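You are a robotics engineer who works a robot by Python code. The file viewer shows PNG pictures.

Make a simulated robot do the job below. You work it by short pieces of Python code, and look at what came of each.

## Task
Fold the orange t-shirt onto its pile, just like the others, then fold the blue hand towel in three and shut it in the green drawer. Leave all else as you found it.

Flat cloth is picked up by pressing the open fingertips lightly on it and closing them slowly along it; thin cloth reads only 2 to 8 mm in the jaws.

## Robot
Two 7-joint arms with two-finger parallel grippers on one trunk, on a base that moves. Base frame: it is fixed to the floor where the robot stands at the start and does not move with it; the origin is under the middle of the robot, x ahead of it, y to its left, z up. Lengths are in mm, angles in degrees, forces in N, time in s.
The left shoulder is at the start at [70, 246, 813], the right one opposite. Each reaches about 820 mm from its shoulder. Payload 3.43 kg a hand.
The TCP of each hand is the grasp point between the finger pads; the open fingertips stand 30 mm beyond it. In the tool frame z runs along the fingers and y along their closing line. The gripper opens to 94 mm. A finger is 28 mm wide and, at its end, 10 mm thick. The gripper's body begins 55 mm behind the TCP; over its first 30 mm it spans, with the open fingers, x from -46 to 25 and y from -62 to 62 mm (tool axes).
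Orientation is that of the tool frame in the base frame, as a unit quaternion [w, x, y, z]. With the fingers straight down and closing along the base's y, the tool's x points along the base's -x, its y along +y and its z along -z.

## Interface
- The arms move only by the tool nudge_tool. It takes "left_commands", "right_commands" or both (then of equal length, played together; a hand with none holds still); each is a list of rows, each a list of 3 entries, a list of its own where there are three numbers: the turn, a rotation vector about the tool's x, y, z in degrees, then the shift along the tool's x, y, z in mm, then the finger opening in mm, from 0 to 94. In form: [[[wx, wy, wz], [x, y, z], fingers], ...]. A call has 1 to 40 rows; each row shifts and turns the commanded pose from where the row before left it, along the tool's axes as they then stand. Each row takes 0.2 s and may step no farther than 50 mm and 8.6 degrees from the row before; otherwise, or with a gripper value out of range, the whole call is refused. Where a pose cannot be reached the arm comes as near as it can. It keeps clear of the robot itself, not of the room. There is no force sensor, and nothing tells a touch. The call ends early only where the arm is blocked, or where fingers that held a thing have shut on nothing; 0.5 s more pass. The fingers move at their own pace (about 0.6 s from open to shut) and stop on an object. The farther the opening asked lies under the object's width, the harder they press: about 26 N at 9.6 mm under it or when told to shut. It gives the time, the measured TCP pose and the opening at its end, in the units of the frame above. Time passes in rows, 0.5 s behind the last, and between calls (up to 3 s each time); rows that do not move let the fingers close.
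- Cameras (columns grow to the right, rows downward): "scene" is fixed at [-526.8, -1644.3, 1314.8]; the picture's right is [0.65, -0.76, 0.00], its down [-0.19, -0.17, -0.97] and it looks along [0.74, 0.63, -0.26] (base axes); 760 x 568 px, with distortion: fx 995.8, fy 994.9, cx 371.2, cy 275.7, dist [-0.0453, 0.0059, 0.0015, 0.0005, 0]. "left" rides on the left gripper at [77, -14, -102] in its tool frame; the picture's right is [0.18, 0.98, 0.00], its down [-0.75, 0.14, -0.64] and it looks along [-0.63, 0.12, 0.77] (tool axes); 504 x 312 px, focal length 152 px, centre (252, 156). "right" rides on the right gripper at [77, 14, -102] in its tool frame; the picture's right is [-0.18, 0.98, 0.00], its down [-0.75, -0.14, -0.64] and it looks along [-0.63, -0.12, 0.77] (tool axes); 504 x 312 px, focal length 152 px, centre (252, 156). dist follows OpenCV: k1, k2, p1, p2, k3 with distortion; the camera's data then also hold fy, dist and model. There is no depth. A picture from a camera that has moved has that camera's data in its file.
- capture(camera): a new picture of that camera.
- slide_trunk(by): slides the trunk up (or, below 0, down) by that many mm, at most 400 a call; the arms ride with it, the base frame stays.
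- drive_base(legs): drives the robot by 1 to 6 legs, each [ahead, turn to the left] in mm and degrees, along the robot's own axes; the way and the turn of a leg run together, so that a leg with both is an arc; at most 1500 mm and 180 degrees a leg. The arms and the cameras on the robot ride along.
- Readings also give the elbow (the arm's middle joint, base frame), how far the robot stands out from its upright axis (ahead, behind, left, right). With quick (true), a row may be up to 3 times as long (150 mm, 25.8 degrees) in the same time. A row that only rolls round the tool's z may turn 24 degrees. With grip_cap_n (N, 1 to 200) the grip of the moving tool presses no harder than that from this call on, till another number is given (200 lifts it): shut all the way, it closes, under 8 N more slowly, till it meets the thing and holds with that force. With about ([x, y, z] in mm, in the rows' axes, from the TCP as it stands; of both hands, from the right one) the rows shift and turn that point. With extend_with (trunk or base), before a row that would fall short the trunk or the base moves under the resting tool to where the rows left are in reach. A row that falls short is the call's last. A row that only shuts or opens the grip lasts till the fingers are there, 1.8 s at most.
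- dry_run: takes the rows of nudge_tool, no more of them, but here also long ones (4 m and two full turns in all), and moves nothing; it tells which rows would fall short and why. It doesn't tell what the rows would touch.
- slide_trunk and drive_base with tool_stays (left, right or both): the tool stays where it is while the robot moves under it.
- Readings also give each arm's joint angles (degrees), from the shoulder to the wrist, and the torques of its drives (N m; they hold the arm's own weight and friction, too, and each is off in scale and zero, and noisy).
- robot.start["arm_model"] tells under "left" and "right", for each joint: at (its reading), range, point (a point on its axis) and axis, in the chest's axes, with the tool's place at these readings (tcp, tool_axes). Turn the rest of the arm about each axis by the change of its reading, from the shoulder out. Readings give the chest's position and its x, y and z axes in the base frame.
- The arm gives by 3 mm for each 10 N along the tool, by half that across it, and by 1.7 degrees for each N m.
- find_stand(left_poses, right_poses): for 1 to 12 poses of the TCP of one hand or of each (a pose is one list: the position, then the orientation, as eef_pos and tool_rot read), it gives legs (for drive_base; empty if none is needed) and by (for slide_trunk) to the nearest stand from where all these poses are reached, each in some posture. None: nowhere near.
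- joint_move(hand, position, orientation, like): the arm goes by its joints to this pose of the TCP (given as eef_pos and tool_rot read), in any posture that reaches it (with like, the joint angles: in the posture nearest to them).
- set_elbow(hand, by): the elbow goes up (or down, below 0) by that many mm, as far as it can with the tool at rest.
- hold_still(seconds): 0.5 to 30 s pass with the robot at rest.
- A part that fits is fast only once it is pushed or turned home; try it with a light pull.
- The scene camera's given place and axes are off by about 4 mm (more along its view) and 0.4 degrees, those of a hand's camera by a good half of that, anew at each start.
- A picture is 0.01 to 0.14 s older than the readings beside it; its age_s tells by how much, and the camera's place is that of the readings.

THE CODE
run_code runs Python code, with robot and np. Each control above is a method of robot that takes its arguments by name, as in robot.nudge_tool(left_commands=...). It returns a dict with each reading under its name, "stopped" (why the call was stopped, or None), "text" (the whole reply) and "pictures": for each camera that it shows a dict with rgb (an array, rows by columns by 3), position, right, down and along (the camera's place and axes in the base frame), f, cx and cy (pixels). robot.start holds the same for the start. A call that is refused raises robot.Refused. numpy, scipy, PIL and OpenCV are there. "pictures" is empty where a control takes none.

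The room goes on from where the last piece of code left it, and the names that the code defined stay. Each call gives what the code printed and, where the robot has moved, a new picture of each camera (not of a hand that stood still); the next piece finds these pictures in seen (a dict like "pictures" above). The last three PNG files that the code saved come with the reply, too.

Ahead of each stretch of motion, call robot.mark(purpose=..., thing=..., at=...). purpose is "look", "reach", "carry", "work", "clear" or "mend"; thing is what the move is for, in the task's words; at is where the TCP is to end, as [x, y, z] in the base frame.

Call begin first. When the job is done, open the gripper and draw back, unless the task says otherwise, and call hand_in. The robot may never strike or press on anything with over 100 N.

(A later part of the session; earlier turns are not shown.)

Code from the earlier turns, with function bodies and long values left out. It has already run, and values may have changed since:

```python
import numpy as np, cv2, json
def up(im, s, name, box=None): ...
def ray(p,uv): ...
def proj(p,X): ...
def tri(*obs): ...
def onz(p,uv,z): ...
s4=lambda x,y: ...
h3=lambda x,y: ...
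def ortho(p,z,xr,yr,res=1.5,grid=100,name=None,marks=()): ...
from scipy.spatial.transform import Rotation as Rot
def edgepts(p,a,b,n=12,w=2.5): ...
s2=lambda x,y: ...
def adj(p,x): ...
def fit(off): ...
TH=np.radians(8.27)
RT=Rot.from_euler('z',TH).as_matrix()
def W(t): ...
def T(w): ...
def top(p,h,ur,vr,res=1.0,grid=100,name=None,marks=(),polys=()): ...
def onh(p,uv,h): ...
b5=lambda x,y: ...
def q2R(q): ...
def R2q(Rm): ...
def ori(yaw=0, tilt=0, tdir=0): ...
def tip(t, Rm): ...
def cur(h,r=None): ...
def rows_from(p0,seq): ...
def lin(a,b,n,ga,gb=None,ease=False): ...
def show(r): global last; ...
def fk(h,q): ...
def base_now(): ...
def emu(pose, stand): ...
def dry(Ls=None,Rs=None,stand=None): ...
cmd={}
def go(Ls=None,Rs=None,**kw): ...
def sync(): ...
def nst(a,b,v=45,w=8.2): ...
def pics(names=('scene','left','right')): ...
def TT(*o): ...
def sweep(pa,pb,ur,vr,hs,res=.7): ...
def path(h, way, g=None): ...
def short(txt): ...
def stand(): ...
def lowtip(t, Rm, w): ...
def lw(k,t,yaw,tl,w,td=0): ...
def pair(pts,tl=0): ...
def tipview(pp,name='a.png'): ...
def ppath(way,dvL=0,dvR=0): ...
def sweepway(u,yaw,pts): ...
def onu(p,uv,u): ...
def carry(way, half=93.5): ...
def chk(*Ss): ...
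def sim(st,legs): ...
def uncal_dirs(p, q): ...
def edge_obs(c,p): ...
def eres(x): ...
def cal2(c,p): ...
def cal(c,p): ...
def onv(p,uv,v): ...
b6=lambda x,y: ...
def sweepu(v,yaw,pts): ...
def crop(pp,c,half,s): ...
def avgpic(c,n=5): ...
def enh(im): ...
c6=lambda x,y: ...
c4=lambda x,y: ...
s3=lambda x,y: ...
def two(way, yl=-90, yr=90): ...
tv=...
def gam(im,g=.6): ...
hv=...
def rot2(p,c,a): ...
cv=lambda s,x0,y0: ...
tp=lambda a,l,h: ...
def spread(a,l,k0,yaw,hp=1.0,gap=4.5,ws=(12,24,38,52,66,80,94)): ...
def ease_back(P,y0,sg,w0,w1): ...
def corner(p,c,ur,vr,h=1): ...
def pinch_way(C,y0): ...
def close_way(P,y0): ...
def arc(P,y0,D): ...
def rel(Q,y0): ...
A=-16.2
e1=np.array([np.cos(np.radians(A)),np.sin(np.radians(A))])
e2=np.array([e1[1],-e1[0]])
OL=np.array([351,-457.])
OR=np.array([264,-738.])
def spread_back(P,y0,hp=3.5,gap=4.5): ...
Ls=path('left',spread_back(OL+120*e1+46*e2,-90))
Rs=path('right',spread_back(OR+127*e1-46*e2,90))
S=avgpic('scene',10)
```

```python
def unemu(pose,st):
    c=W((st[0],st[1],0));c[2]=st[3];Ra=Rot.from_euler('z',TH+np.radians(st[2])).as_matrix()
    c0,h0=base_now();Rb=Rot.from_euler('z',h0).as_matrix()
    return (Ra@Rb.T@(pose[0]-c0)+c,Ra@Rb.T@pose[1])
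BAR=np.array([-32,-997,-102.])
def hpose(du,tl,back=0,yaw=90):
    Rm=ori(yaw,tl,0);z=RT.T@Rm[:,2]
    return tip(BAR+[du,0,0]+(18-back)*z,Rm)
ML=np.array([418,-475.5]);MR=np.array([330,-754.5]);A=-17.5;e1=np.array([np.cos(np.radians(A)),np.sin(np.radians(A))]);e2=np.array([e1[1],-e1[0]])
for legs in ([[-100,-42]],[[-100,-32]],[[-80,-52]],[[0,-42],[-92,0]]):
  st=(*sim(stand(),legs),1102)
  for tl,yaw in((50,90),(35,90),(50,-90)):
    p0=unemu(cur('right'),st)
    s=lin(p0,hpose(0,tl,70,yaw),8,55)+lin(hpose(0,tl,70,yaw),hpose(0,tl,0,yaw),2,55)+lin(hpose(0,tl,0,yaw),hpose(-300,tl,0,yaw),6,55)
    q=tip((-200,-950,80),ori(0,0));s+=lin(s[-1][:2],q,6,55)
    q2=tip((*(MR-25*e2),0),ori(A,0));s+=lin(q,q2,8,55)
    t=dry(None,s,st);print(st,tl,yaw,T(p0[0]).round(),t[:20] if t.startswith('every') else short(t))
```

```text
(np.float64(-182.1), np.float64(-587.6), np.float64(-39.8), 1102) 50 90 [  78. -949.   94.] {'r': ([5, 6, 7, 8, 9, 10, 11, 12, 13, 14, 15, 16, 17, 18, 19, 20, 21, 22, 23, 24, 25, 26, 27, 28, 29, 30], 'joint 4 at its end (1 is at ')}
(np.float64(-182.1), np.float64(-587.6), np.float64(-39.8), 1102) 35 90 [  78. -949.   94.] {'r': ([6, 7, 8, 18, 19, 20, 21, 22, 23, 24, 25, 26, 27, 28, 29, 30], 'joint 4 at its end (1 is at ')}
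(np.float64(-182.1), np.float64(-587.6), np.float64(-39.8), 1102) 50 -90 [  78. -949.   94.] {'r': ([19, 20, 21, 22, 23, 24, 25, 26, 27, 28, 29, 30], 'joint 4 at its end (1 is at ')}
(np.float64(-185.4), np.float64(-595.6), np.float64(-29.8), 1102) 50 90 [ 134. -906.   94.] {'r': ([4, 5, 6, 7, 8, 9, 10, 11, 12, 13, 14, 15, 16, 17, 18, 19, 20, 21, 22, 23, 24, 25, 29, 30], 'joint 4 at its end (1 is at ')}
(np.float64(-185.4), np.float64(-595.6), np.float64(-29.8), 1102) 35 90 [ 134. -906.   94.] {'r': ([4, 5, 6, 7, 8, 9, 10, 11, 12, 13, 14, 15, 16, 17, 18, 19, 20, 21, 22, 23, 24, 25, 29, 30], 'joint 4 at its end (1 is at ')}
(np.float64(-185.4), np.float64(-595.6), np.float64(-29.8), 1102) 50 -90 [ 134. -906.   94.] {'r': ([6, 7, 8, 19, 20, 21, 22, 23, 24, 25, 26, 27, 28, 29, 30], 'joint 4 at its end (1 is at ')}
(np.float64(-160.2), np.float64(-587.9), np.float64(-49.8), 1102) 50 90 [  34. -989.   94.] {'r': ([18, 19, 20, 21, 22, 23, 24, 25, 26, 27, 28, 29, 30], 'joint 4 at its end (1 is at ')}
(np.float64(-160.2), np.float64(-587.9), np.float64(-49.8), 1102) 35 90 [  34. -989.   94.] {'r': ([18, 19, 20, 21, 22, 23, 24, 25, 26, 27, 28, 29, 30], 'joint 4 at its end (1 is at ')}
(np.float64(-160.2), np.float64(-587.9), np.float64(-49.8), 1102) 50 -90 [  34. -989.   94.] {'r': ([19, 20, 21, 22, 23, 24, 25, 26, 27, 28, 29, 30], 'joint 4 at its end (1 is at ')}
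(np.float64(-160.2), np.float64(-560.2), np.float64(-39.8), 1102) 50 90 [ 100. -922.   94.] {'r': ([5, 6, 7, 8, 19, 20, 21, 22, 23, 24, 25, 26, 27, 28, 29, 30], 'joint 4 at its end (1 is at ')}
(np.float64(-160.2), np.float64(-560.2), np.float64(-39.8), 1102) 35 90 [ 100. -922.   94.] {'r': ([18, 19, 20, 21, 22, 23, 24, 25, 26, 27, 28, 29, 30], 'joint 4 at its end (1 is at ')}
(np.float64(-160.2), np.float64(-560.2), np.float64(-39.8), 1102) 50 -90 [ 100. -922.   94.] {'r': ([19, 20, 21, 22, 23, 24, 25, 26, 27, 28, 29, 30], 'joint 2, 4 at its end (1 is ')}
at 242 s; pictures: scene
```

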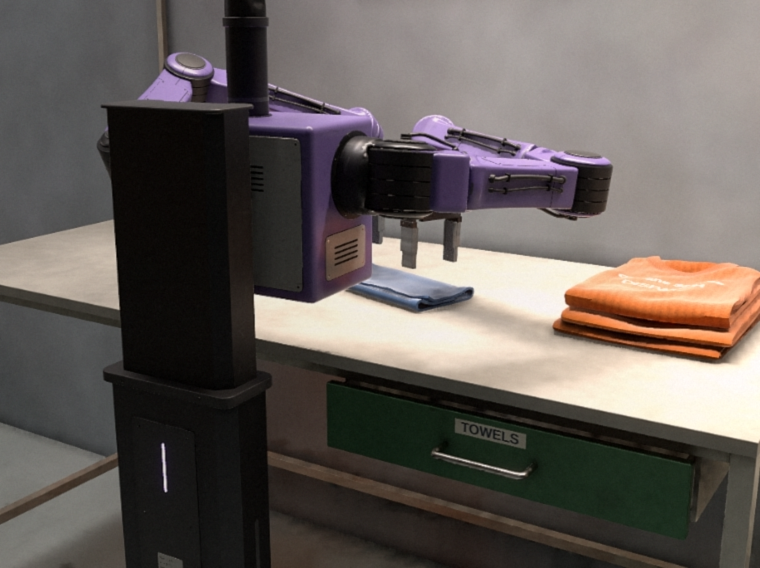

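```python
def pth(p0,way,g0=55):
    keep=cmd['right'];cmd['right']=(p0[0],p0[1],g0)
    s=path('right',way);cmd['right']=keep;return s
def tipof(pose): return T(pose[0]+30*pose[1][:,2])
for legs in ([[-75,-44]],[[0,-42],[-92,0]],[[0,-45],[-75,0]]):
  st=(*sim(stand(),legs),1102)
  for tl in(50,40):
    p0=unemu(cur('right'),st);H=lambda du,b:(tipof(hpose(du,tl,b)),ori(90,tl,0))
    way=[(4,(-25,-1015,50),ori(62,15)),(8,*H(0,70)),(10,*H(0,0)),(16,*H(-300,0)),(18,*H(-300,70)),(22,(-190,-1090,40),ori(55,15)),(26,(40,-990,70),ori(15,0)),(30,(290,-770,60),ori(A,0)),(32,(*(MR-24*e2),0),ori(A,0))]
    s=pth(p0,way)
    t=dry(None,s,st);print(np.round(st),tl,T(p0[0]).round(),t[:20] if t.startswith('every') else short(t))
```

```text
[-158. -594.  -42. 1102.] 50 [  89. -965.   94.] {'r': ([5, 6, 7, 8, 9, 10, 11, 12, 13, 14, 15, 16, 17, 18, 19, 20, 21, 22, 29, 30, 31, 32], 'joint 4 at its end (1 is at ')}
[-158. -594.  -42. 1102.] 40 [  89. -965.   94.] {'r': ([5, 6, 7, 8, 9, 20, 21, 22, 23, 24, 25, 26, 27, 28, 29, 30, 31, 32], 'joint 4 at its end (1 is at ')}
[-160. -560.  -40. 1102.] 50 [ 100. -922.   94.] {'r': ([6, 7, 8, 21, 22, 23, 24, 25, 26, 27, 28, 29, 30, 31, 32], 'joint 4 at its end (1 is at ')}
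[-160. -560.  -40. 1102.] 40 [ 100. -922.   94.] {'r': ([6, 7, 8, 21, 22, 23, 24, 25, 26, 27, 28, 29, 30, 31, 32], 'joint 4 at its end (1 is at ')}
[-144. -568.  -43. 1102.] 50 [  97. -943.   94.] {'r': ([5, 6, 7, 8, 21, 22, 23, 24, 25, 26, 27, 28, 29, 30, 31, 32], 'joint 4 at its end (1 is at ')}
[-144. -568.  -43. 1102.] 40 [  97. -943.   94.] {'r': ([6, 7, 8, 21, 22, 23, 24, 25, 26, 27, 28, 29, 30, 31, 32], 'joint 4 at its end (1 is at ')}
at 242 s; pictures: scene
```

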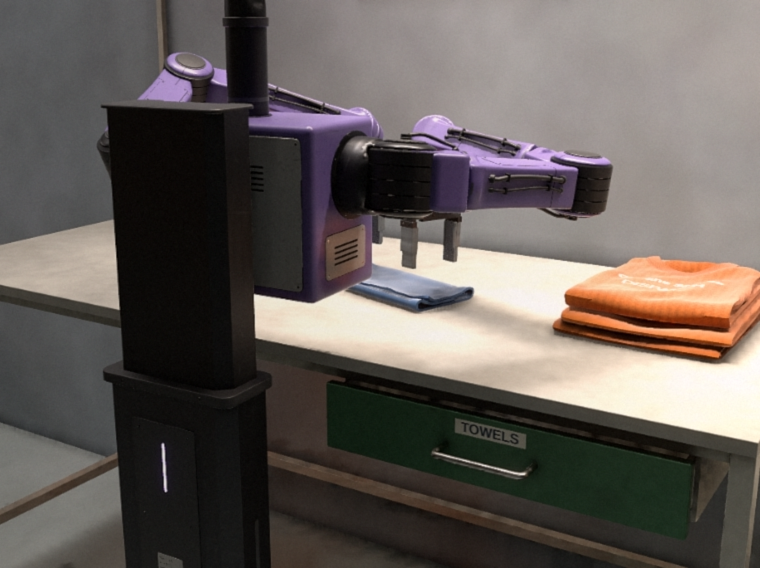

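```python
for legs in ([[0,-42],[-92,0]],[[0,-40],[-105,0]]):
  st=(*sim(stand(),legs),1102)
  for tl in(50,40):
   for vv,v2 in((-1060,-1140),(-1090,-1180)):
    p0=unemu(cur('right'),st);H=lambda du,b:(tipof(hpose(du,tl,b)),ori(90,tl,0))
    way=[(4,(-25,vv+15,45),ori(58,8)),(7,(-62,vv+15,-30),ori(80,30)),(10,*H(0,55)),(12,*H(0,0)),(18,*H(-290,0)),(20,*H(-290,50)),(24,(-300,v2,-5),ori(70,20)),(27,(-120,v2+20,40),ori(40,5)),(30,(70,-1010,70),ori(15,0)),(34,(290,-770,60),ori(A,0)),(36,(*(MR-24*e2),0),ori(A,0))]
    s=pth(p0,way)
    t=dry(None,s,st);print(np.round(st),tl,vv,v2,t[:20] if t.startswith('every') else short(t))
```

```text
[-160. -560.  -40. 1102.] 50 -1060 -1140 {'r': ([27, 29, 30, 31, 32, 33, 34, 35, 36], 'the arm would meet the robot')}
[-160. -560.  -40. 1102.] 50 -1090 -1180 {'r': ([27, 29, 30, 31, 32, 33, 34, 35, 36], 'the arm would meet the robot')}
[-160. -560.  -40. 1102.] 40 -1060 -1140 {'r': ([25, 26, 27, 28, 29, 30, 31, 32, 33, 34, 35, 36], 'joint 2, 5 at its end (1 is ')}
[-160. -560.  -40. 1102.] 40 -1090 -1180 {'r': ([25, 26, 27, 28, 29, 30, 31, 32, 33, 34, 35, 36], 'joint 2, 5 at its end (1 is ')}
[-172. -555.  -38. 1102.] 50 -1060 -1140 {'r': ([27, 29, 30, 31, 32, 33, 34, 35, 36], 'the arm would meet the robot')}
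[-172. -555.  -38. 1102.] 50 -1090 -1180 {'r': ([28, 30, 31, 32, 33, 34, 35, 36], 'the arm would meet the robot')}
[-172. -555.  -38. 1102.] 40 -1060 -1140 {'r': ([25, 26, 27, 28, 29, 30, 31, 32, 33, 34, 35, 36], 'joint 2, 5 at its end (1 is ')}
[-172. -555.  -38. 1102.] 40 -1090 -1180 {'r': ([25, 26, 27, 28, 29, 30, 31, 32, 33, 34, 35, 36], 'joint 2, 5 at its end (1 is ')}
at 242 s; pictures: scene
```

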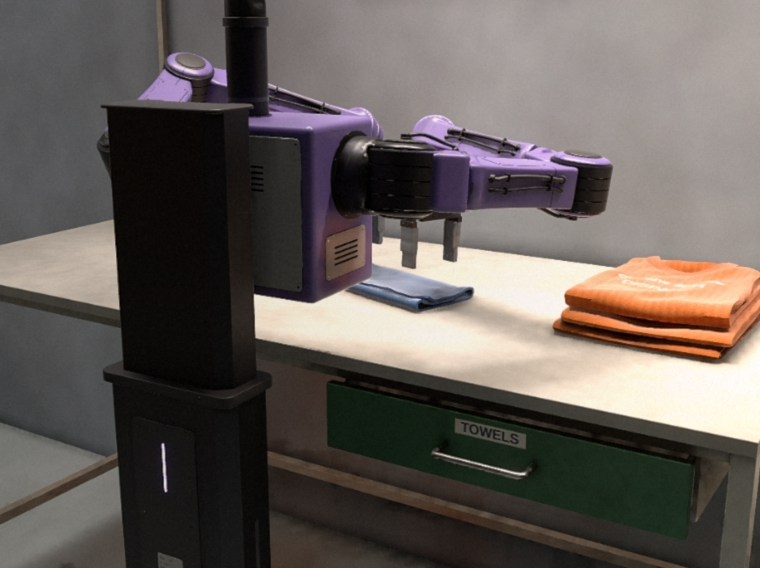

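```python
legs=[[-120,-87]];st=(*sim(stand(),legs),1102);print(st)
Lq=tip((340,-380,110),ori(-25,0));Rq=tip((330,-740,110),ori(5,0))
Ls0=lin(cmd['left'][:2],Lq,11,94,60,True);Rs0=lin(cmd['right'][:2],Rq,11,94,34,True)
print(chk(Ls0,Rs0),tipof(unemu(Lq,st)).round(),tipof(unemu(Rq,st)).round())
for tl in(50,40):
    p0=unemu(Rq,st);H=lambda du,b:(tipof(hpose(du,tl,b,-90)),ori(-90,tl,0))
    way=[(8,*H(0,70)),(10,*H(0,0)),(16,*H(-330,0)),(18,*H(-330,50)),(24,(-220,-980,110),ori(-85,0))]
    s=[(*unemu(x[:2],st),55) for x in Rs0]+pth(p0,way)
    sl=[(*unemu(x[:2],st),55) for x in Ls0];sl+=[sl[-1]]*(len(s)-len(sl))
    t=dry(sl,s,st);print(tl,t[:20] if t.startswith('every') else short(t))
```

```text
(np.float64(-171.2), np.float64(-547.3), np.float64(-84.8), 1102)
left max step 17.9 9.2; right max step 6.2 7.8; every row is in reach
True [  90. -964.  110.] [-270. -973.  110.]
50 every row is in reac
40 every row is in reac
at 242 s; pictures: scene
```

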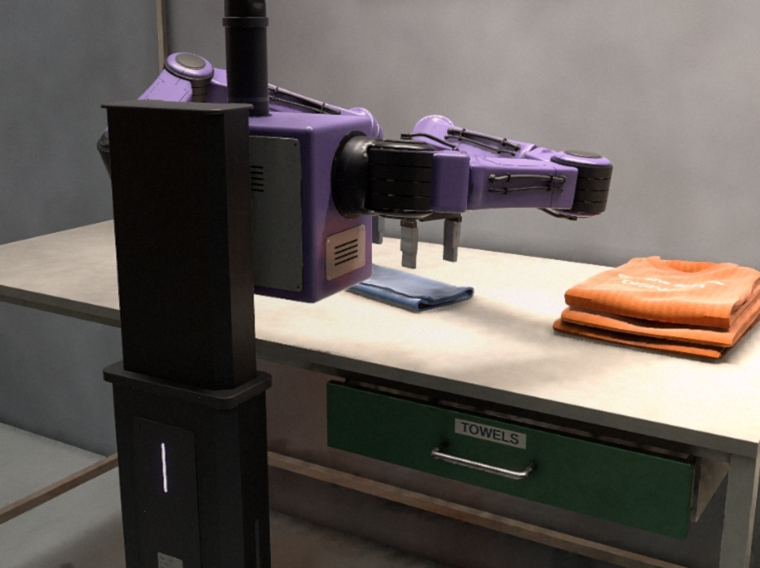

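```python
Lq=tip((340,-390,112),ori(-35,0));Rq=tip((330,-735,112),ori(5,0))
Ls0=lin(cmd['left'][:2],Lq,9,94,60);Rs0=lin(cmd['right'][:2],Rq,9,94,34)
if chk(Ls0,Rs0):
    robot.mark(purpose='reach',thing='green drawer handle',at=list(map(float,hpose(0,50,0,-90)[0])))
    r=go(Ls0,Rs0)
    r=robot.drive_base(legs=[[-120,-87]]);show(r);sync();print(stand(),r['text'][:200])
    p57={c:avgpic(c,4) for c in('scene','left','right')}
```

```text
left max step 16.7 7.9; right max step 6.0 7.6; every row is in reach
t 244.2 stopped None base [424.0, -564.0, 10.5] chest z 1102.1 out [500.0, 270.0, 520.0, 500.0]
left tip [ 340.9 -390.1  111.4] grip 59.9 elbow [ 110. -169.  435.] q [142.9, 46.0, 39.3, 117.9, -38.1, -82.5, 37.1] tq [12.71, -3.96, 6.14, -3.19, 0.0, 0.17, 0.22]
right tip [ 330.7 -734.4  111.4] grip 34.0 elbow [  211. -1048.   317.] q [100.5, 47.7, 88.2, 119.5, -44.4, -111.8, 105.8] tq [12.69, -0.54, 7.68, -1.21, 0.0, 0.04, 0.08]
left err(table axes) [ 1.  -0.2 -0.6] deg [ 0.1  0.2 -0.1]
right err(table axes) [ 0.7  0.5 -0.6] deg [ 0.1 -0.  -0.2]
t 248.8 stopped None base [334.7, -508.4, -77.0] chest z 1102.1 out [500.0, 270.0, 520.0, 500.0]
left tip [  76.6 -970.   111.4] grip 59.9 elbow [ 287. -730.  436.] q [143.0, 45.9, 39.3, 117.9, -38.1, -82.4, 37.1] tq [11.84, -4.97, 6.57, -3.43, 0.12, 0.31, 0.15]
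right tip [-267.1 -974.3  111. ] grip 34.0 elbow [-585. -867.  317.] q [100.6, 47.6, 88.1, 119.5, -44.5, -111.6, 105.7] tq [11.85, -0.01, 7.93, -1.71, 0.01, 0.03, -0.03]
(np.float64(-169.9), np.float64(-551.3), np.float64(-85.3), 1102.1) clock: 248.8
left_eef_pos: [638.9, -887.4, 965.4]
left_tool_rot: [-0.001, 0.841, 0.541, 0.001]
left_grip_width: 59.9
left_joint angles: [143.0, 45.9, 39.3, 117.9, -38.1, -82.4, 37.1]
left_joint torque
at 249 s; pictures: scene, right, left
```

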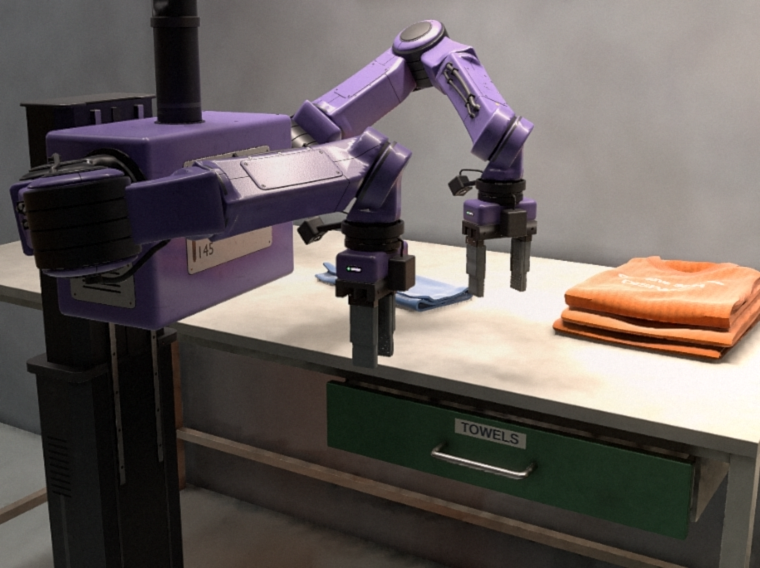

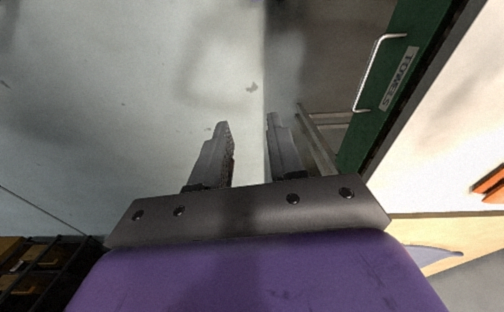

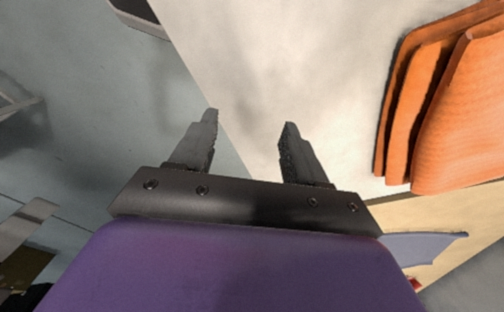

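```python
tl=50;H=lambda du,b:(tipof(hpose(du,tl,b,-90)),ori(-90,tl,0))
Rs=path('right',[(5,(-175,-988,20),ori(-86,27),34),(10,*H(0,65),34)])
if chk(None,Rs):
    r=go(None,Rs)
    p58={c:avgpic(c,6) for c in('scene','right')}
    up(gam(p58['right']['rgb'],.7),3,'a.png');up(gam(p58['scene']['rgb'],.8),6,'b.png',(340,340,590,500))
```

```text
right max step 29.2 5.4; every row is in reach
t 251.5 stopped None base [334.7, -508.4, -77.0] chest z 1102.6 out [500.0, 270.0, 520.0, 460.0]
left tip [  76.6 -969.9  111.5] grip 59.9 elbow [ 287. -731.  436.] q [142.9, 45.9, 39.3, 117.9, -38.2, -82.4, 37.1] tq [12.08, -3.99, 6.13, -3.23, 0.08, 0.24, 0.16]
right tip [ -68.5 -996.7  -71.7] grip 34.0 elbow [-536. -858.  135.] q [54.7, 35.4, 96.9, 99.8, -83.0, -42.1, 65.5] tq [12.23, -0.98, 8.2, 3.84, 0.33, 0.77, 0.0]
right err(table axes) [-0.5  0.2  0.1] deg [0.1 0.1 0.1]
at 251 s; pictures: scene, right, a.png, b.png
```

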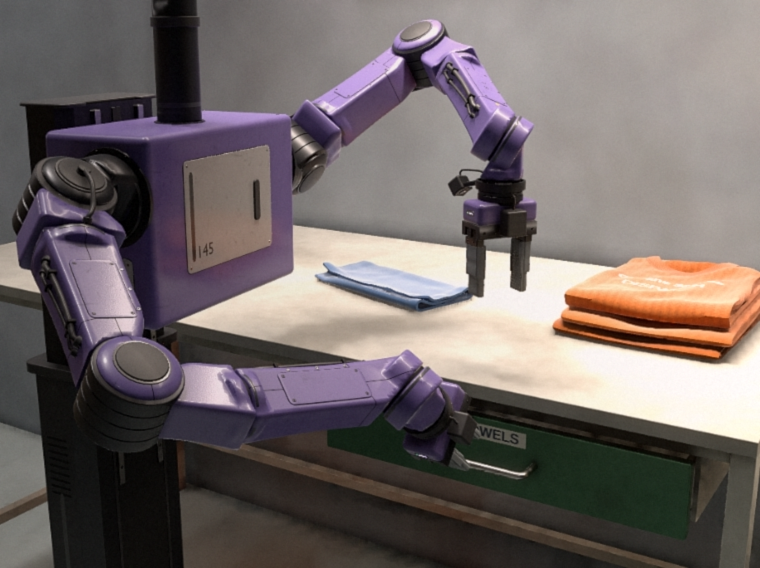

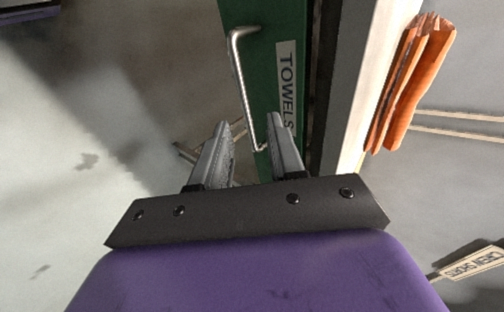

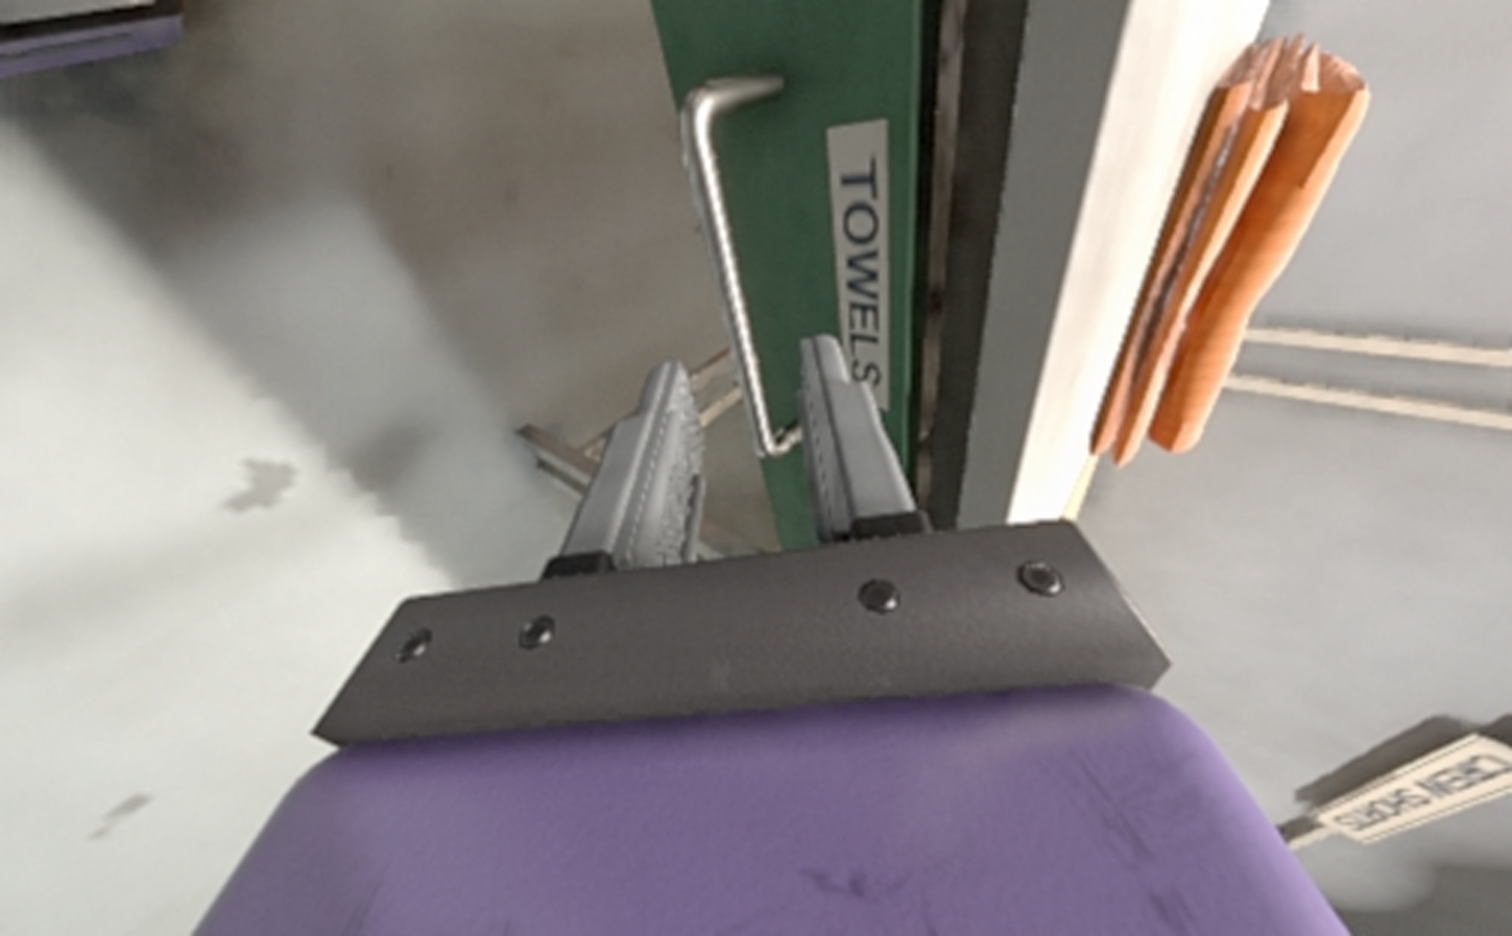

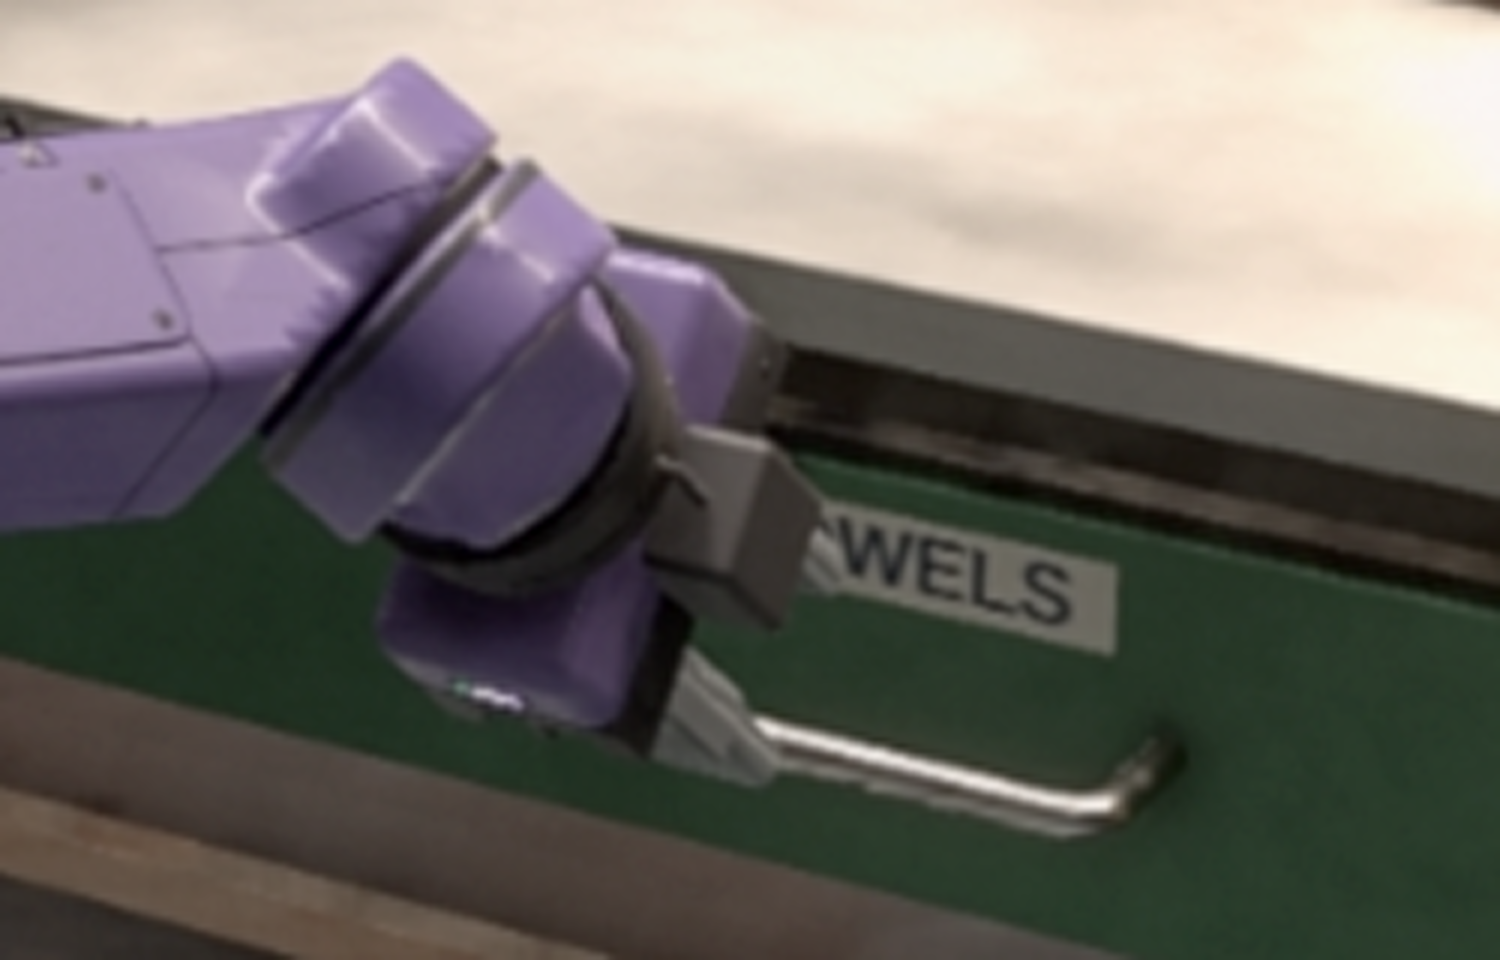

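```python
Rr=p58['right'];f3=cv(3,0,0);f4=cv(4,310,365);f12=cv(12,420,430)
for n,a_,b_ in(('label TL',f3(886,120),f4(582,212)),('label BL',f3(828,128),f4(580,271)),('label TR',f3(886,408),f4(865,275)),('post L',f3(778,85),f12(315,155)),('bend L',f3(699,103),f12(168,280)),('bend R',f3(769,450),f12(1250,552))):
    print(n,TT((Rr,a_),(S,b_)))
for xy in((706,170),(730,285),(755,400)):
    print([onu(Rr,f3(*xy),u) for u in(-36,-30,-24)])
for xy in((420,355),(700,425),(1000,500)):
    print([onu(S,f12(*xy),u) for u in(-36,-30,-24)])
```

```text
label TL (array([   6.5, -941.5,  -61.7]), [1.2, 1.2])
label BL (array([   6.6, -941.2,  -84. ]), [0.6, 0.6])
label TR (array([    8.2, -1050.6,   -62.7]), [2.0, 2.0])
post L (array([   6.6, -927. , -103. ]), [0.6, 0.6])
bend L (array([ -30.3, -926.7, -105.2]), [0.7, 0.7])
bend R (array([  -29. , -1065.1,  -107.1]), [1.9, 1.9])
[array([ -36., -943., -103.]), array([ -30., -944., -110.]), array([ -24., -945., -116.])]
[array([ -36., -980., -104.]), array([ -30., -982., -110.]), array([ -24., -985., -117.])]
[array([  -36., -1030.,  -104.]), array([  -30., -1036.,  -111.]), array([  -24., -1041.,  -117.])]
[array([ -36., -964., -103.]), array([ -30., -961., -106.]), array([ -24., -958., -109.])]
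[array([  -36., -1000.,  -103.]), array([ -30., -997., -106.]), array([ -24., -995., -109.])]
[array([  -36., -1038.,  -103.]), array([  -30., -1036.,  -106.]), array([  -24., -1033.,  -109.])]
at 251 s; pictures: none, as the robot has not moved
```

```python
BAR=np.array([-33,-997,-104.5])
Rs=path('right',[(3,*H(0,12),32),(5,*H(0,0),32),(6,*H(0,0),0),(7,*H(0,0),0)])
if chk(None,Rs):
    r=go(None,Rs)
    print('grip',r['right_grip_width'])
    if 6<r['right_grip_width']<16:
        robot.mark(purpose='work',thing='green drawer (pull open)',at=list(map(float,hpose(-290,50,0,-90)[0])))
        Rs=path('right',[(2,*H(-6,0)),(4,*H(-18,0))])
        r=go(None,Rs)
```

```text
right max step 23.2 0.0; every row is in reach
t 253.5 stopped None base [334.7, -508.4, -77.0] chest z 1102.6 out [500.0, 270.0, 520.0, 410.0]
left tip [  76.4 -970.2  111.5] grip 59.9 elbow [ 287. -731.  436.] q [142.9, 45.9, 39.3, 117.9, -38.2, -82.4, 37.1] tq [12.28, -4.14, 6.22, -3.18, 0.09, 0.29, 0.14]
right tip [ -21.4 -996.9 -118.2] grip 9.7 elbow [-485. -864.  109.] q [51.4, 24.5, 95.5, 87.9, -86.4, -39.1, 62.4] tq [14.91, -4.78, 9.57, 6.2, 0.63, 1.71, 0.13]
right err(table axes) [-2.1  0.  -2. ] deg [0.  0.3 0.2]
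grip 9.7
t 255.0 stopped None base [334.7, -508.5, -77.0] chest z 1102.6 out [500.0, 270.0, 520.0, 420.0]
left tip [  78.2 -971.   110.5] grip 59.9 elbow [ 287. -731.  437.] q [142.8, 45.8, 39.3, 117.8, -38.2, -82.3, 37.1] tq [12.11, -4.65, 5.88, -2.88, 0.04, 0.24, 0.2]
right tip [ -31.  -996.8 -118.1] grip 9.7 elbow [-496. -861.  111.] q [51.2, 26.7, 95.5, 89.4, -84.8, -38.4, 60.2] tq [13.49, 4.67, 8.16, 3.61, 0.2, -0.12, 0.17]
right err(table axes) [ 6.1  0.1 -2.1] deg [-0.  -0.3  0.4]
at 255 s; pictures: scene, right
```

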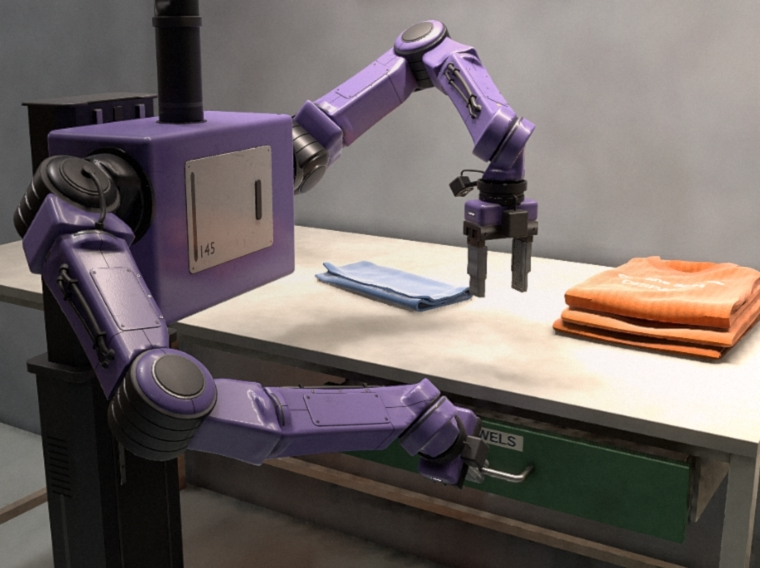

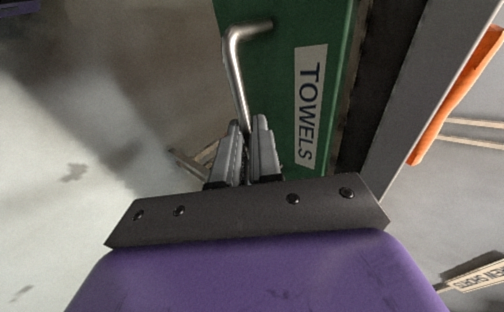

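```python
BAR=np.array([-33,-997,-106.3])
Rs=path('right',[(2,*H(-45,0)),(7,*H(-165,0)),(10,*H(-205,0))])
if chk(None,Rs):
    r=go(None,Rs)
    p59={c:avgpic(c,4) for c in('scene','right','left')}
    up(gam(p59['right']['rgb'],.7),3,'a.png');up(gam(p59['left']['rgb'],.7),3,'c2.png');up(gam(p59['scene']['rgb'],.8),3,'b.png',(230,330,740,568))
```

```text
right max step 27.5 0.0; every row is in reach
t 257.5 stopped None base [334.7, -508.4, -77.0] chest z 1102.3 out [500.0, 270.0, 520.0, 540.0]
left tip [  78.2 -970.2  110.8] grip 59.9 elbow [ 287. -730.  436.] q [143.0, 45.9, 39.2, 117.9, -38.1, -82.4, 37.0] tq [12.46, -4.75, 6.11, -3.43, 0.09, 0.27, 0.18]
right tip [-216.1 -996.2 -117.8] grip 9.7 elbow [-621. -790.  145.] q [42.7, 55.5, 104.3, 101.8, -60.5, -44.5, 33.1] tq [12.22, 12.14, 8.4, 0.01, -0.1, -0.21, 0.16]
right err(table axes) [ 7.9  0.6 -0.1] deg [ 0.1 -0.5  0.4]
at 258 s; pictures: scene, right, a.png, c2.png, b.png
```

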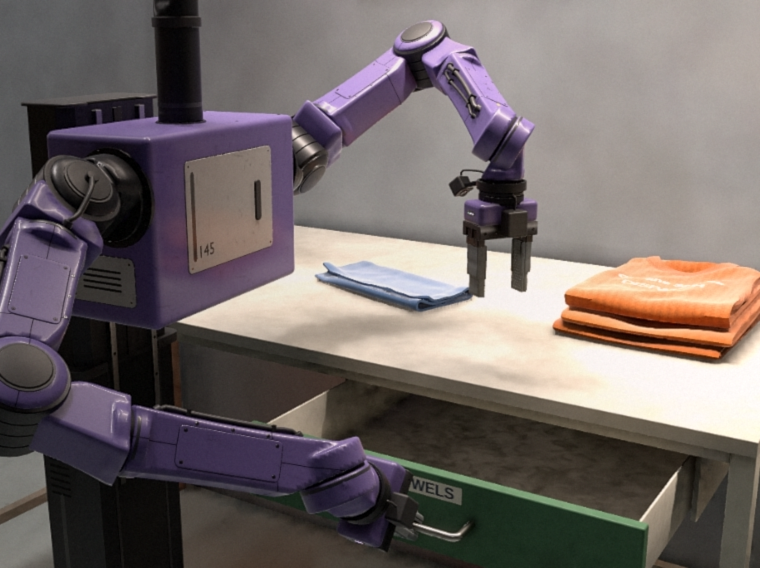

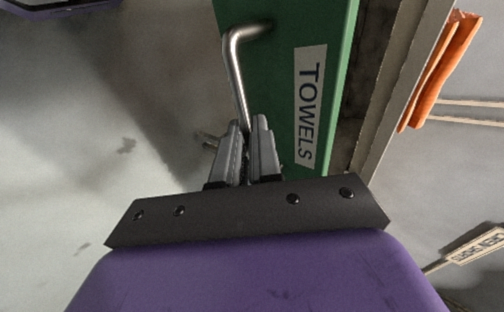

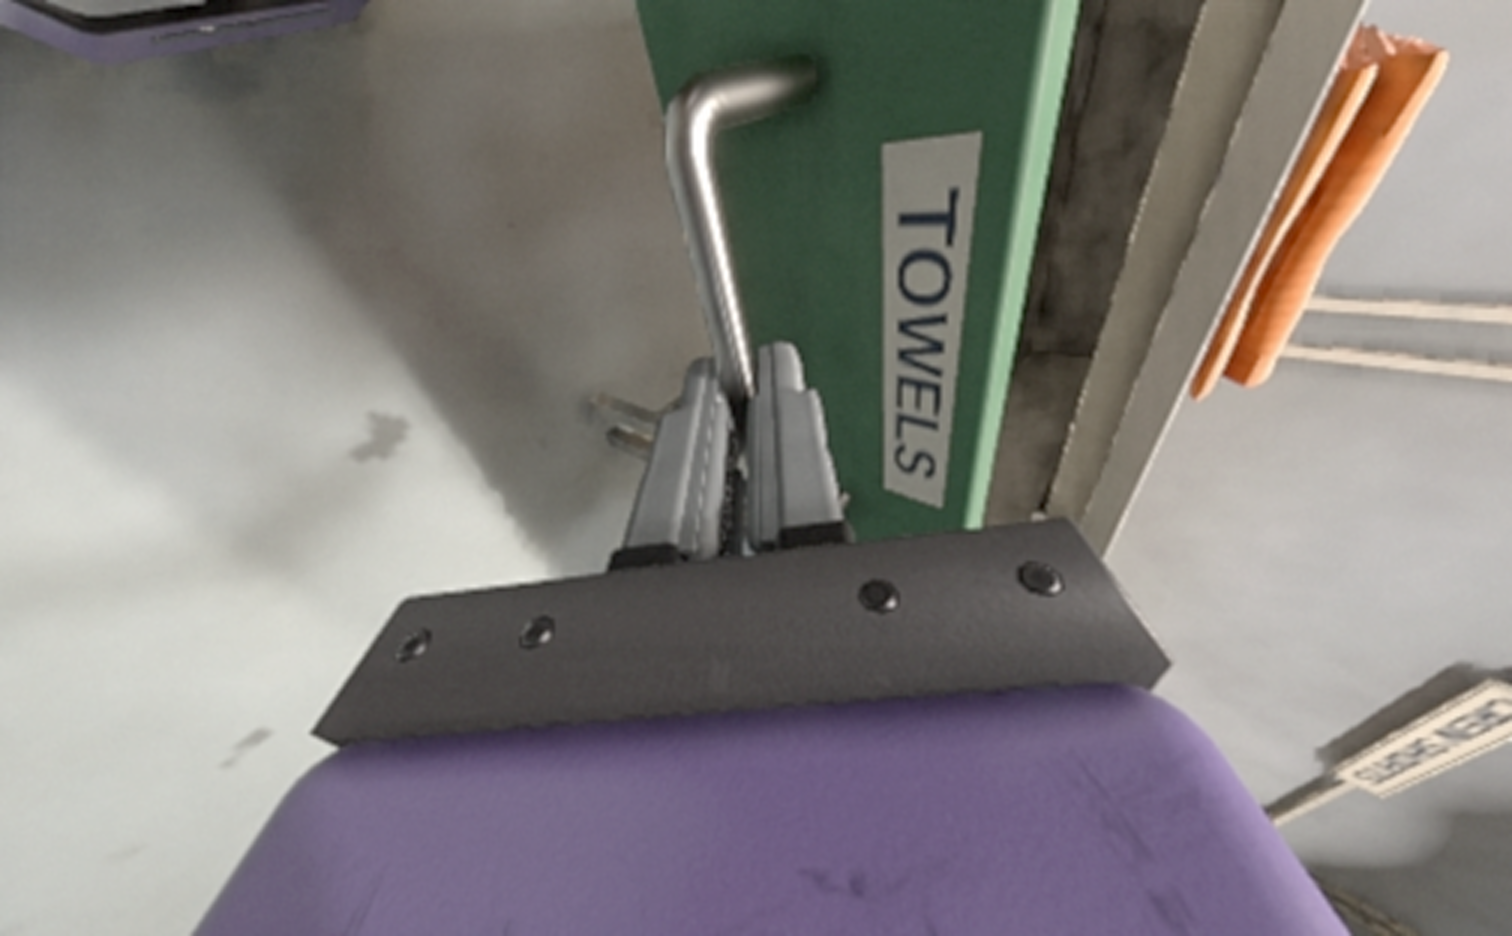

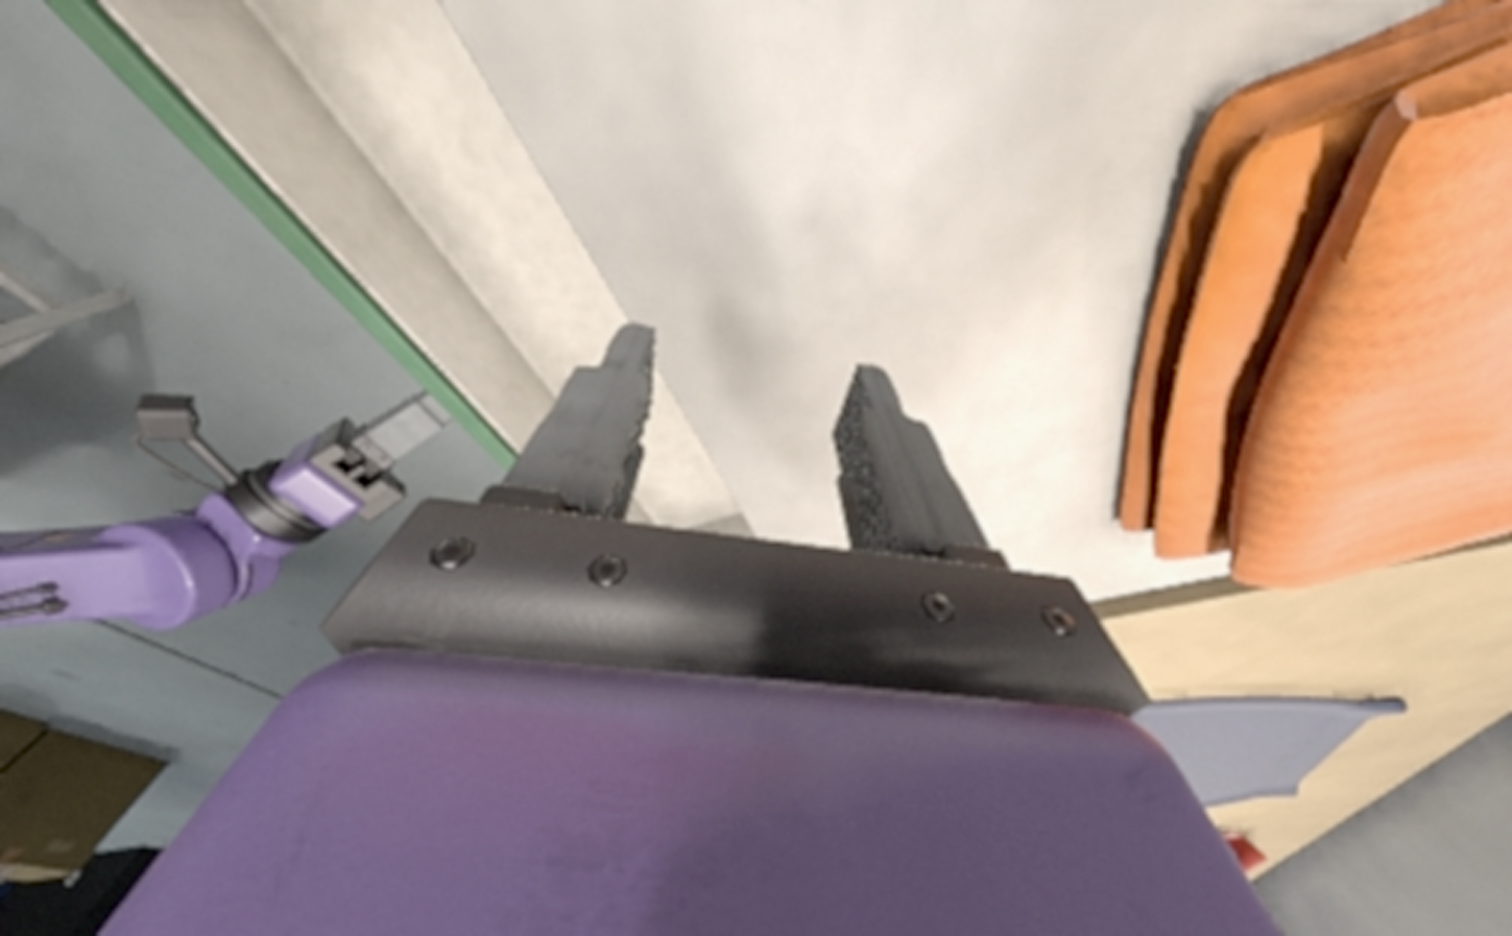

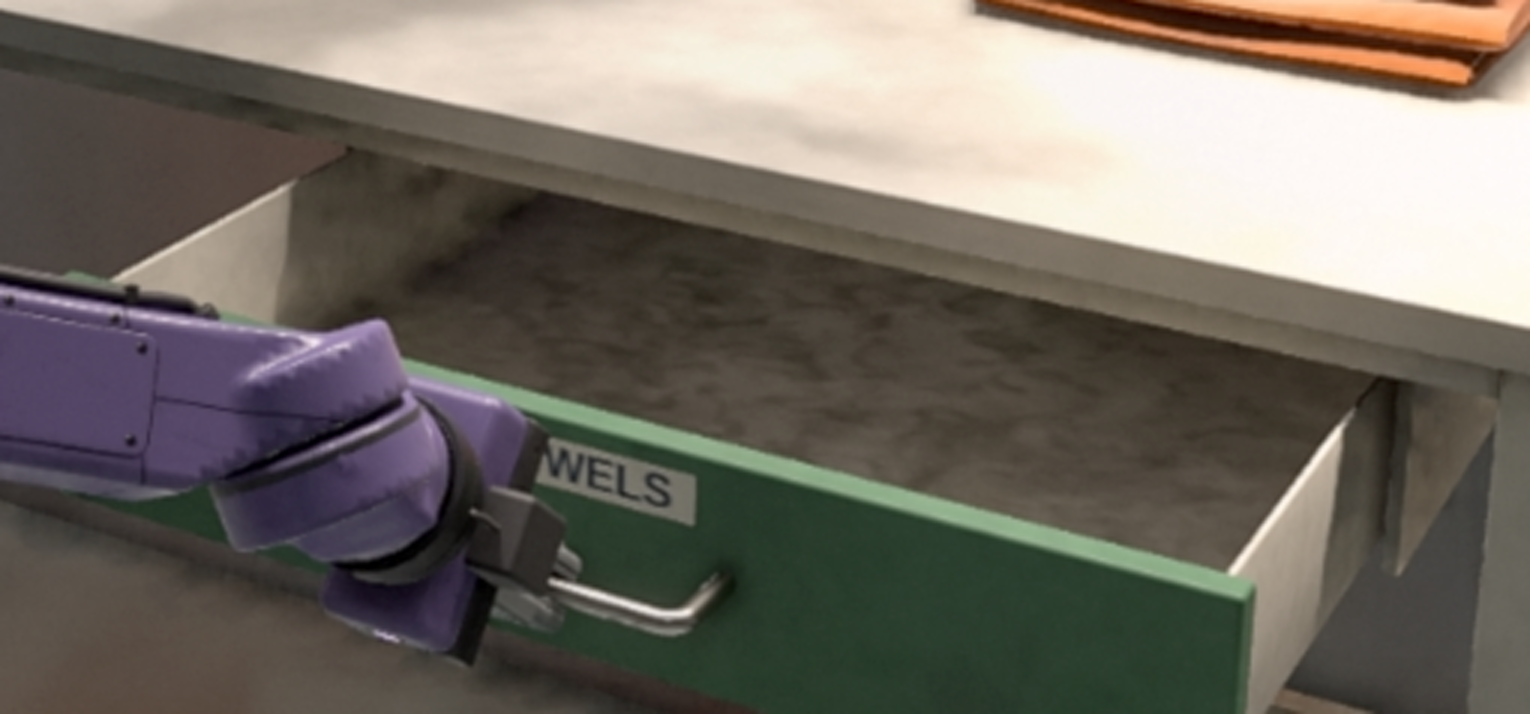

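```python
Rr=p59['right'];S2=p59['scene'];f3s=cv(3,230,330)
print('back corner',onv(Rr,f3(1022,353),-1268),onv(Rr,f3(1088,356),-1268))
print('left wall top',onu(S2,f3s(350,148),25),onh(S2,f3s(290,183),-52),onh(S2,f3s(120,277),-52))
print('left wall/floor',[onv(S2,f3s(*xy),-732) for xy in((535,200),(430,262))])
print('right wall top',onh(S2,f3s(1340,425),-52),onh(S2,f3s(1235,570),-52))
print('front top corner',onh(S2,f3s(1245,598),-48),onh(S2,f3s(1255,584),-48))
Lf=p59['left']
for xy in((100,0),(300,215),(245,0),(450,270),(540,400)):
    print(xy,[onu(Lf,f3(*xy),u) for u in(-178,-172,-166)])
```

```text
back corner [  347. -1268.  -160.] [  363. -1268.   -86.]
left wall top [  25. -742.  -46.] [ -21. -736.  -52.] [-163. -737.  -52.]
left wall/floor [array([ 235., -732., -147.]), array([ 119., -732., -145.])]
right wall top [  -21. -1267.   -52.] [ -165. -1268.   -52.]
front top corner [ -192. -1280.   -48.] [ -179. -1280.   -48.]
(100, 0) [array([-178., -753.,  -76.]), array([-172., -756.,  -70.]), array([-166., -759.,  -63.])]
(300, 215) [array([-178., -854.,  -76.]), array([-172., -855.,  -70.]), array([-166., -856.,  -63.])]
(245, 0) [array([-178., -742., -172.]), array([-172., -746., -163.]), array([-166., -749., -154.])]
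(450, 270) [array([-178., -917., -163.]), array([-172., -916., -155.]), array([-166., -916., -146.])]
(540, 400) [array([ -178., -1043.,  -145.]), array([ -172., -1040.,  -137.]), array([ -166., -1037.,  -129.])]
at 258 s; pictures: none, as the robot has not moved
```

```python
st0=stand();st1=(st0[0],st0[1],-30,st0[3])
def E(t,Rm,st): return emu(tip(t,Rm),st)
def seq(ps,ns,p0):
    out=[];a=p0
    for p,n in zip(ps,ns): out+=lin(a,p,n,55);a=p
    return out
C=(ML+MR)/2;half=146.5-52
def ends(c,ang,h,half=half): 
    d=np.array([np.cos(np.radians(ang)),np.sin(np.radians(ang))]);return (*(np.array(c[:2])+half*d),h),(*(np.array(c[:2])-half*d),h)
for name,hd2,ang,cen in(('across',-85,90,(-140,-985)),('across',-65,90,(-140,-960)),('along',-85,0,(-170,-960))):
  st2=(st0[0],st0[1],hd2,st0[3])
  for yL,yR in((0,0),(-180,-180),(-180,0),(0,-180)):
    ss=[]
    for i,(h,y0) in enumerate((('left',yL),('right',yR))):
        mid=(y0+A-30*0)
        pre=E((-200,-980,90),ori(-88,0),st0) if h=='right' else cur('left')
        hov=E(ends(C,72.5,70,120)[i],ori(A+y0,0),st1)
        half_=E((np.array(ends(C,72.5,90,150)[i])+[-60,0,0]),ori((-30+(-3 if h=='right' else -37)+A+y0)/2,0),st1)
        ps=[pre,half_,hov,E(ends(C,72.5,0)[i],ori(A+y0,0),st1),E(ends(C+[-90,-10],72.5,110)[i],ori(A+y0,0),st1)]
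        a0=72.5+hd2+30;c0=rot2(C+[-90,-10],np.array(st0[:2]),hd2+30)
        for f in(.33,.66,1):
            a_=a0+(ang-a0)*f;ps.append(E(ends(c0+(np.array(cen)-c0)*f,a_,110-60*f)[i],ori(a_-90+y0,0),st2))
        ps.append(E(ends(cen,ang,-142)[i],ori(ang-90+y0,0),st2))
        ss.append(seq(ps,[4,5,5,2,3,3,3,3,4],cur(h)))
    t=dry(*ss);print(name,hd2,yL,yR,t[:20] if t.startswith('every') else (short(t) or t[:200]))
```

```text
across -85 0 0 {'l': ([32], 'the arm would meet the robot')}
across -85 -180 -180 {'r': ([11, 12, 13, 14, 15, 16, 17, 18, 19, 20, 21, 22, 23, 24], 'the arm would meet the robot')}
across -85 -180 0 every row is in reac
across -85 0 -180 {'l': ([32], 'the arm would meet the robot'), 'r': ([11, 12, 13, 14, 15, 16, 17, 18, 19, 20, 21, 22, 23, 24], 'the arm would meet the robot')}
across -65 0 0 {'l': ([30, 31, 32], 'the arm would meet the robot')}
across -65 -180 -180 {'r': ([11, 12, 13, 14, 15, 16, 17, 18, 19, 20, 21, 22, 23, 24], 'the arm would meet the robot')}
across -65 -180 0 every row is in reac
across -65 0 -180 {'l': ([30, 31, 32], 'the arm would meet the robot'), 'r': ([11, 12, 13, 14, 15, 16, 17, 18, 19, 20, 21, 22, 23, 24], 'the arm would meet the robot')}
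along -85 0 0 every row is in reac
along -85 -180 -180 {'l': ([27], 'the arm would meet the other'), 'r': ([11, 12, 13, 14, 15, 16, 17, 18, 19, 20, 21, 22, 23, 24, 25, 26, 27, 28, 29, 30, 31, 32], 'the arm would meet the robot')}
along -85 -180 0 every row is in reac
along -85 0 -180 {'l': ([27, 28], 'the arm would meet the other'), 'r': ([11, 12, 13, 14, 15, 16, 17, 18, 19, 20, 21, 22, 23, 24, 25, 26, 27, 28, 29, 30, 31, 32], 'the arm would meet the robot')}
at 258 s; pictures: scene
```

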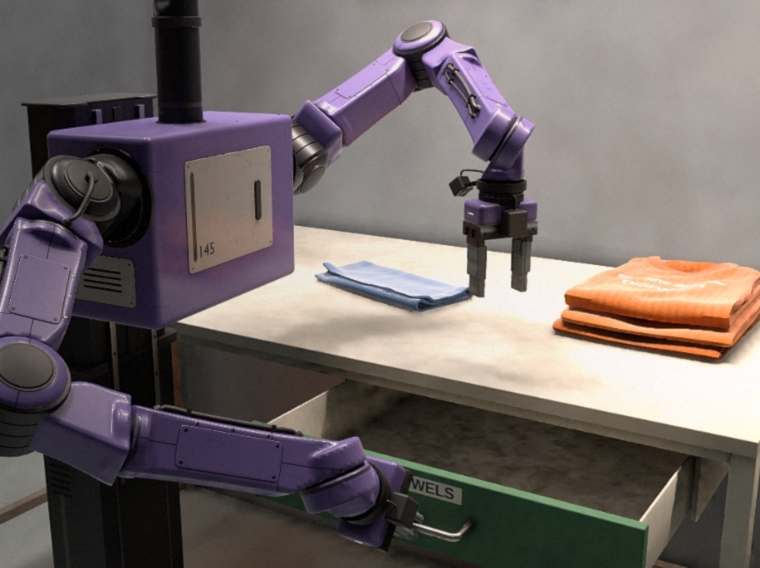

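```python
Rs=path('right',[(2,*H(-235,0)),(6,*H(-292,0)),(8,*H(-306,0))])
if chk(None,Rs):
    r=go(None,Rs)
```

```text
right max step 15.9 0.0; every row is in reach
t 259.6 stopped None base [334.7, -508.4, -77.0] chest z 1102.0 out [500.0, 270.0, 520.0, 570.0]
left tip [  78.2 -970.2  111. ] grip 59.9 elbow [ 287. -730.  436.] q [143.0, 45.9, 39.2, 117.9, -38.1, -82.4, 37.0] tq [12.49, -4.74, 6.18, -3.37, 0.07, 0.24, 0.17]
right tip [-316.1 -995.9 -117.6] grip 9.7 elbow [-658. -752.  175.] q [37.6, 67.2, 109.5, 100.3, -43.4, -52.0, 17.0] tq [11.27, 15.61, 9.12, -2.31, -0.26, 0.17, 0.08]
right err(table axes) [8.9 0.9 0.1] deg [ 0.1 -0.5  0.5]
at 260 s; pictures: scene, right
```

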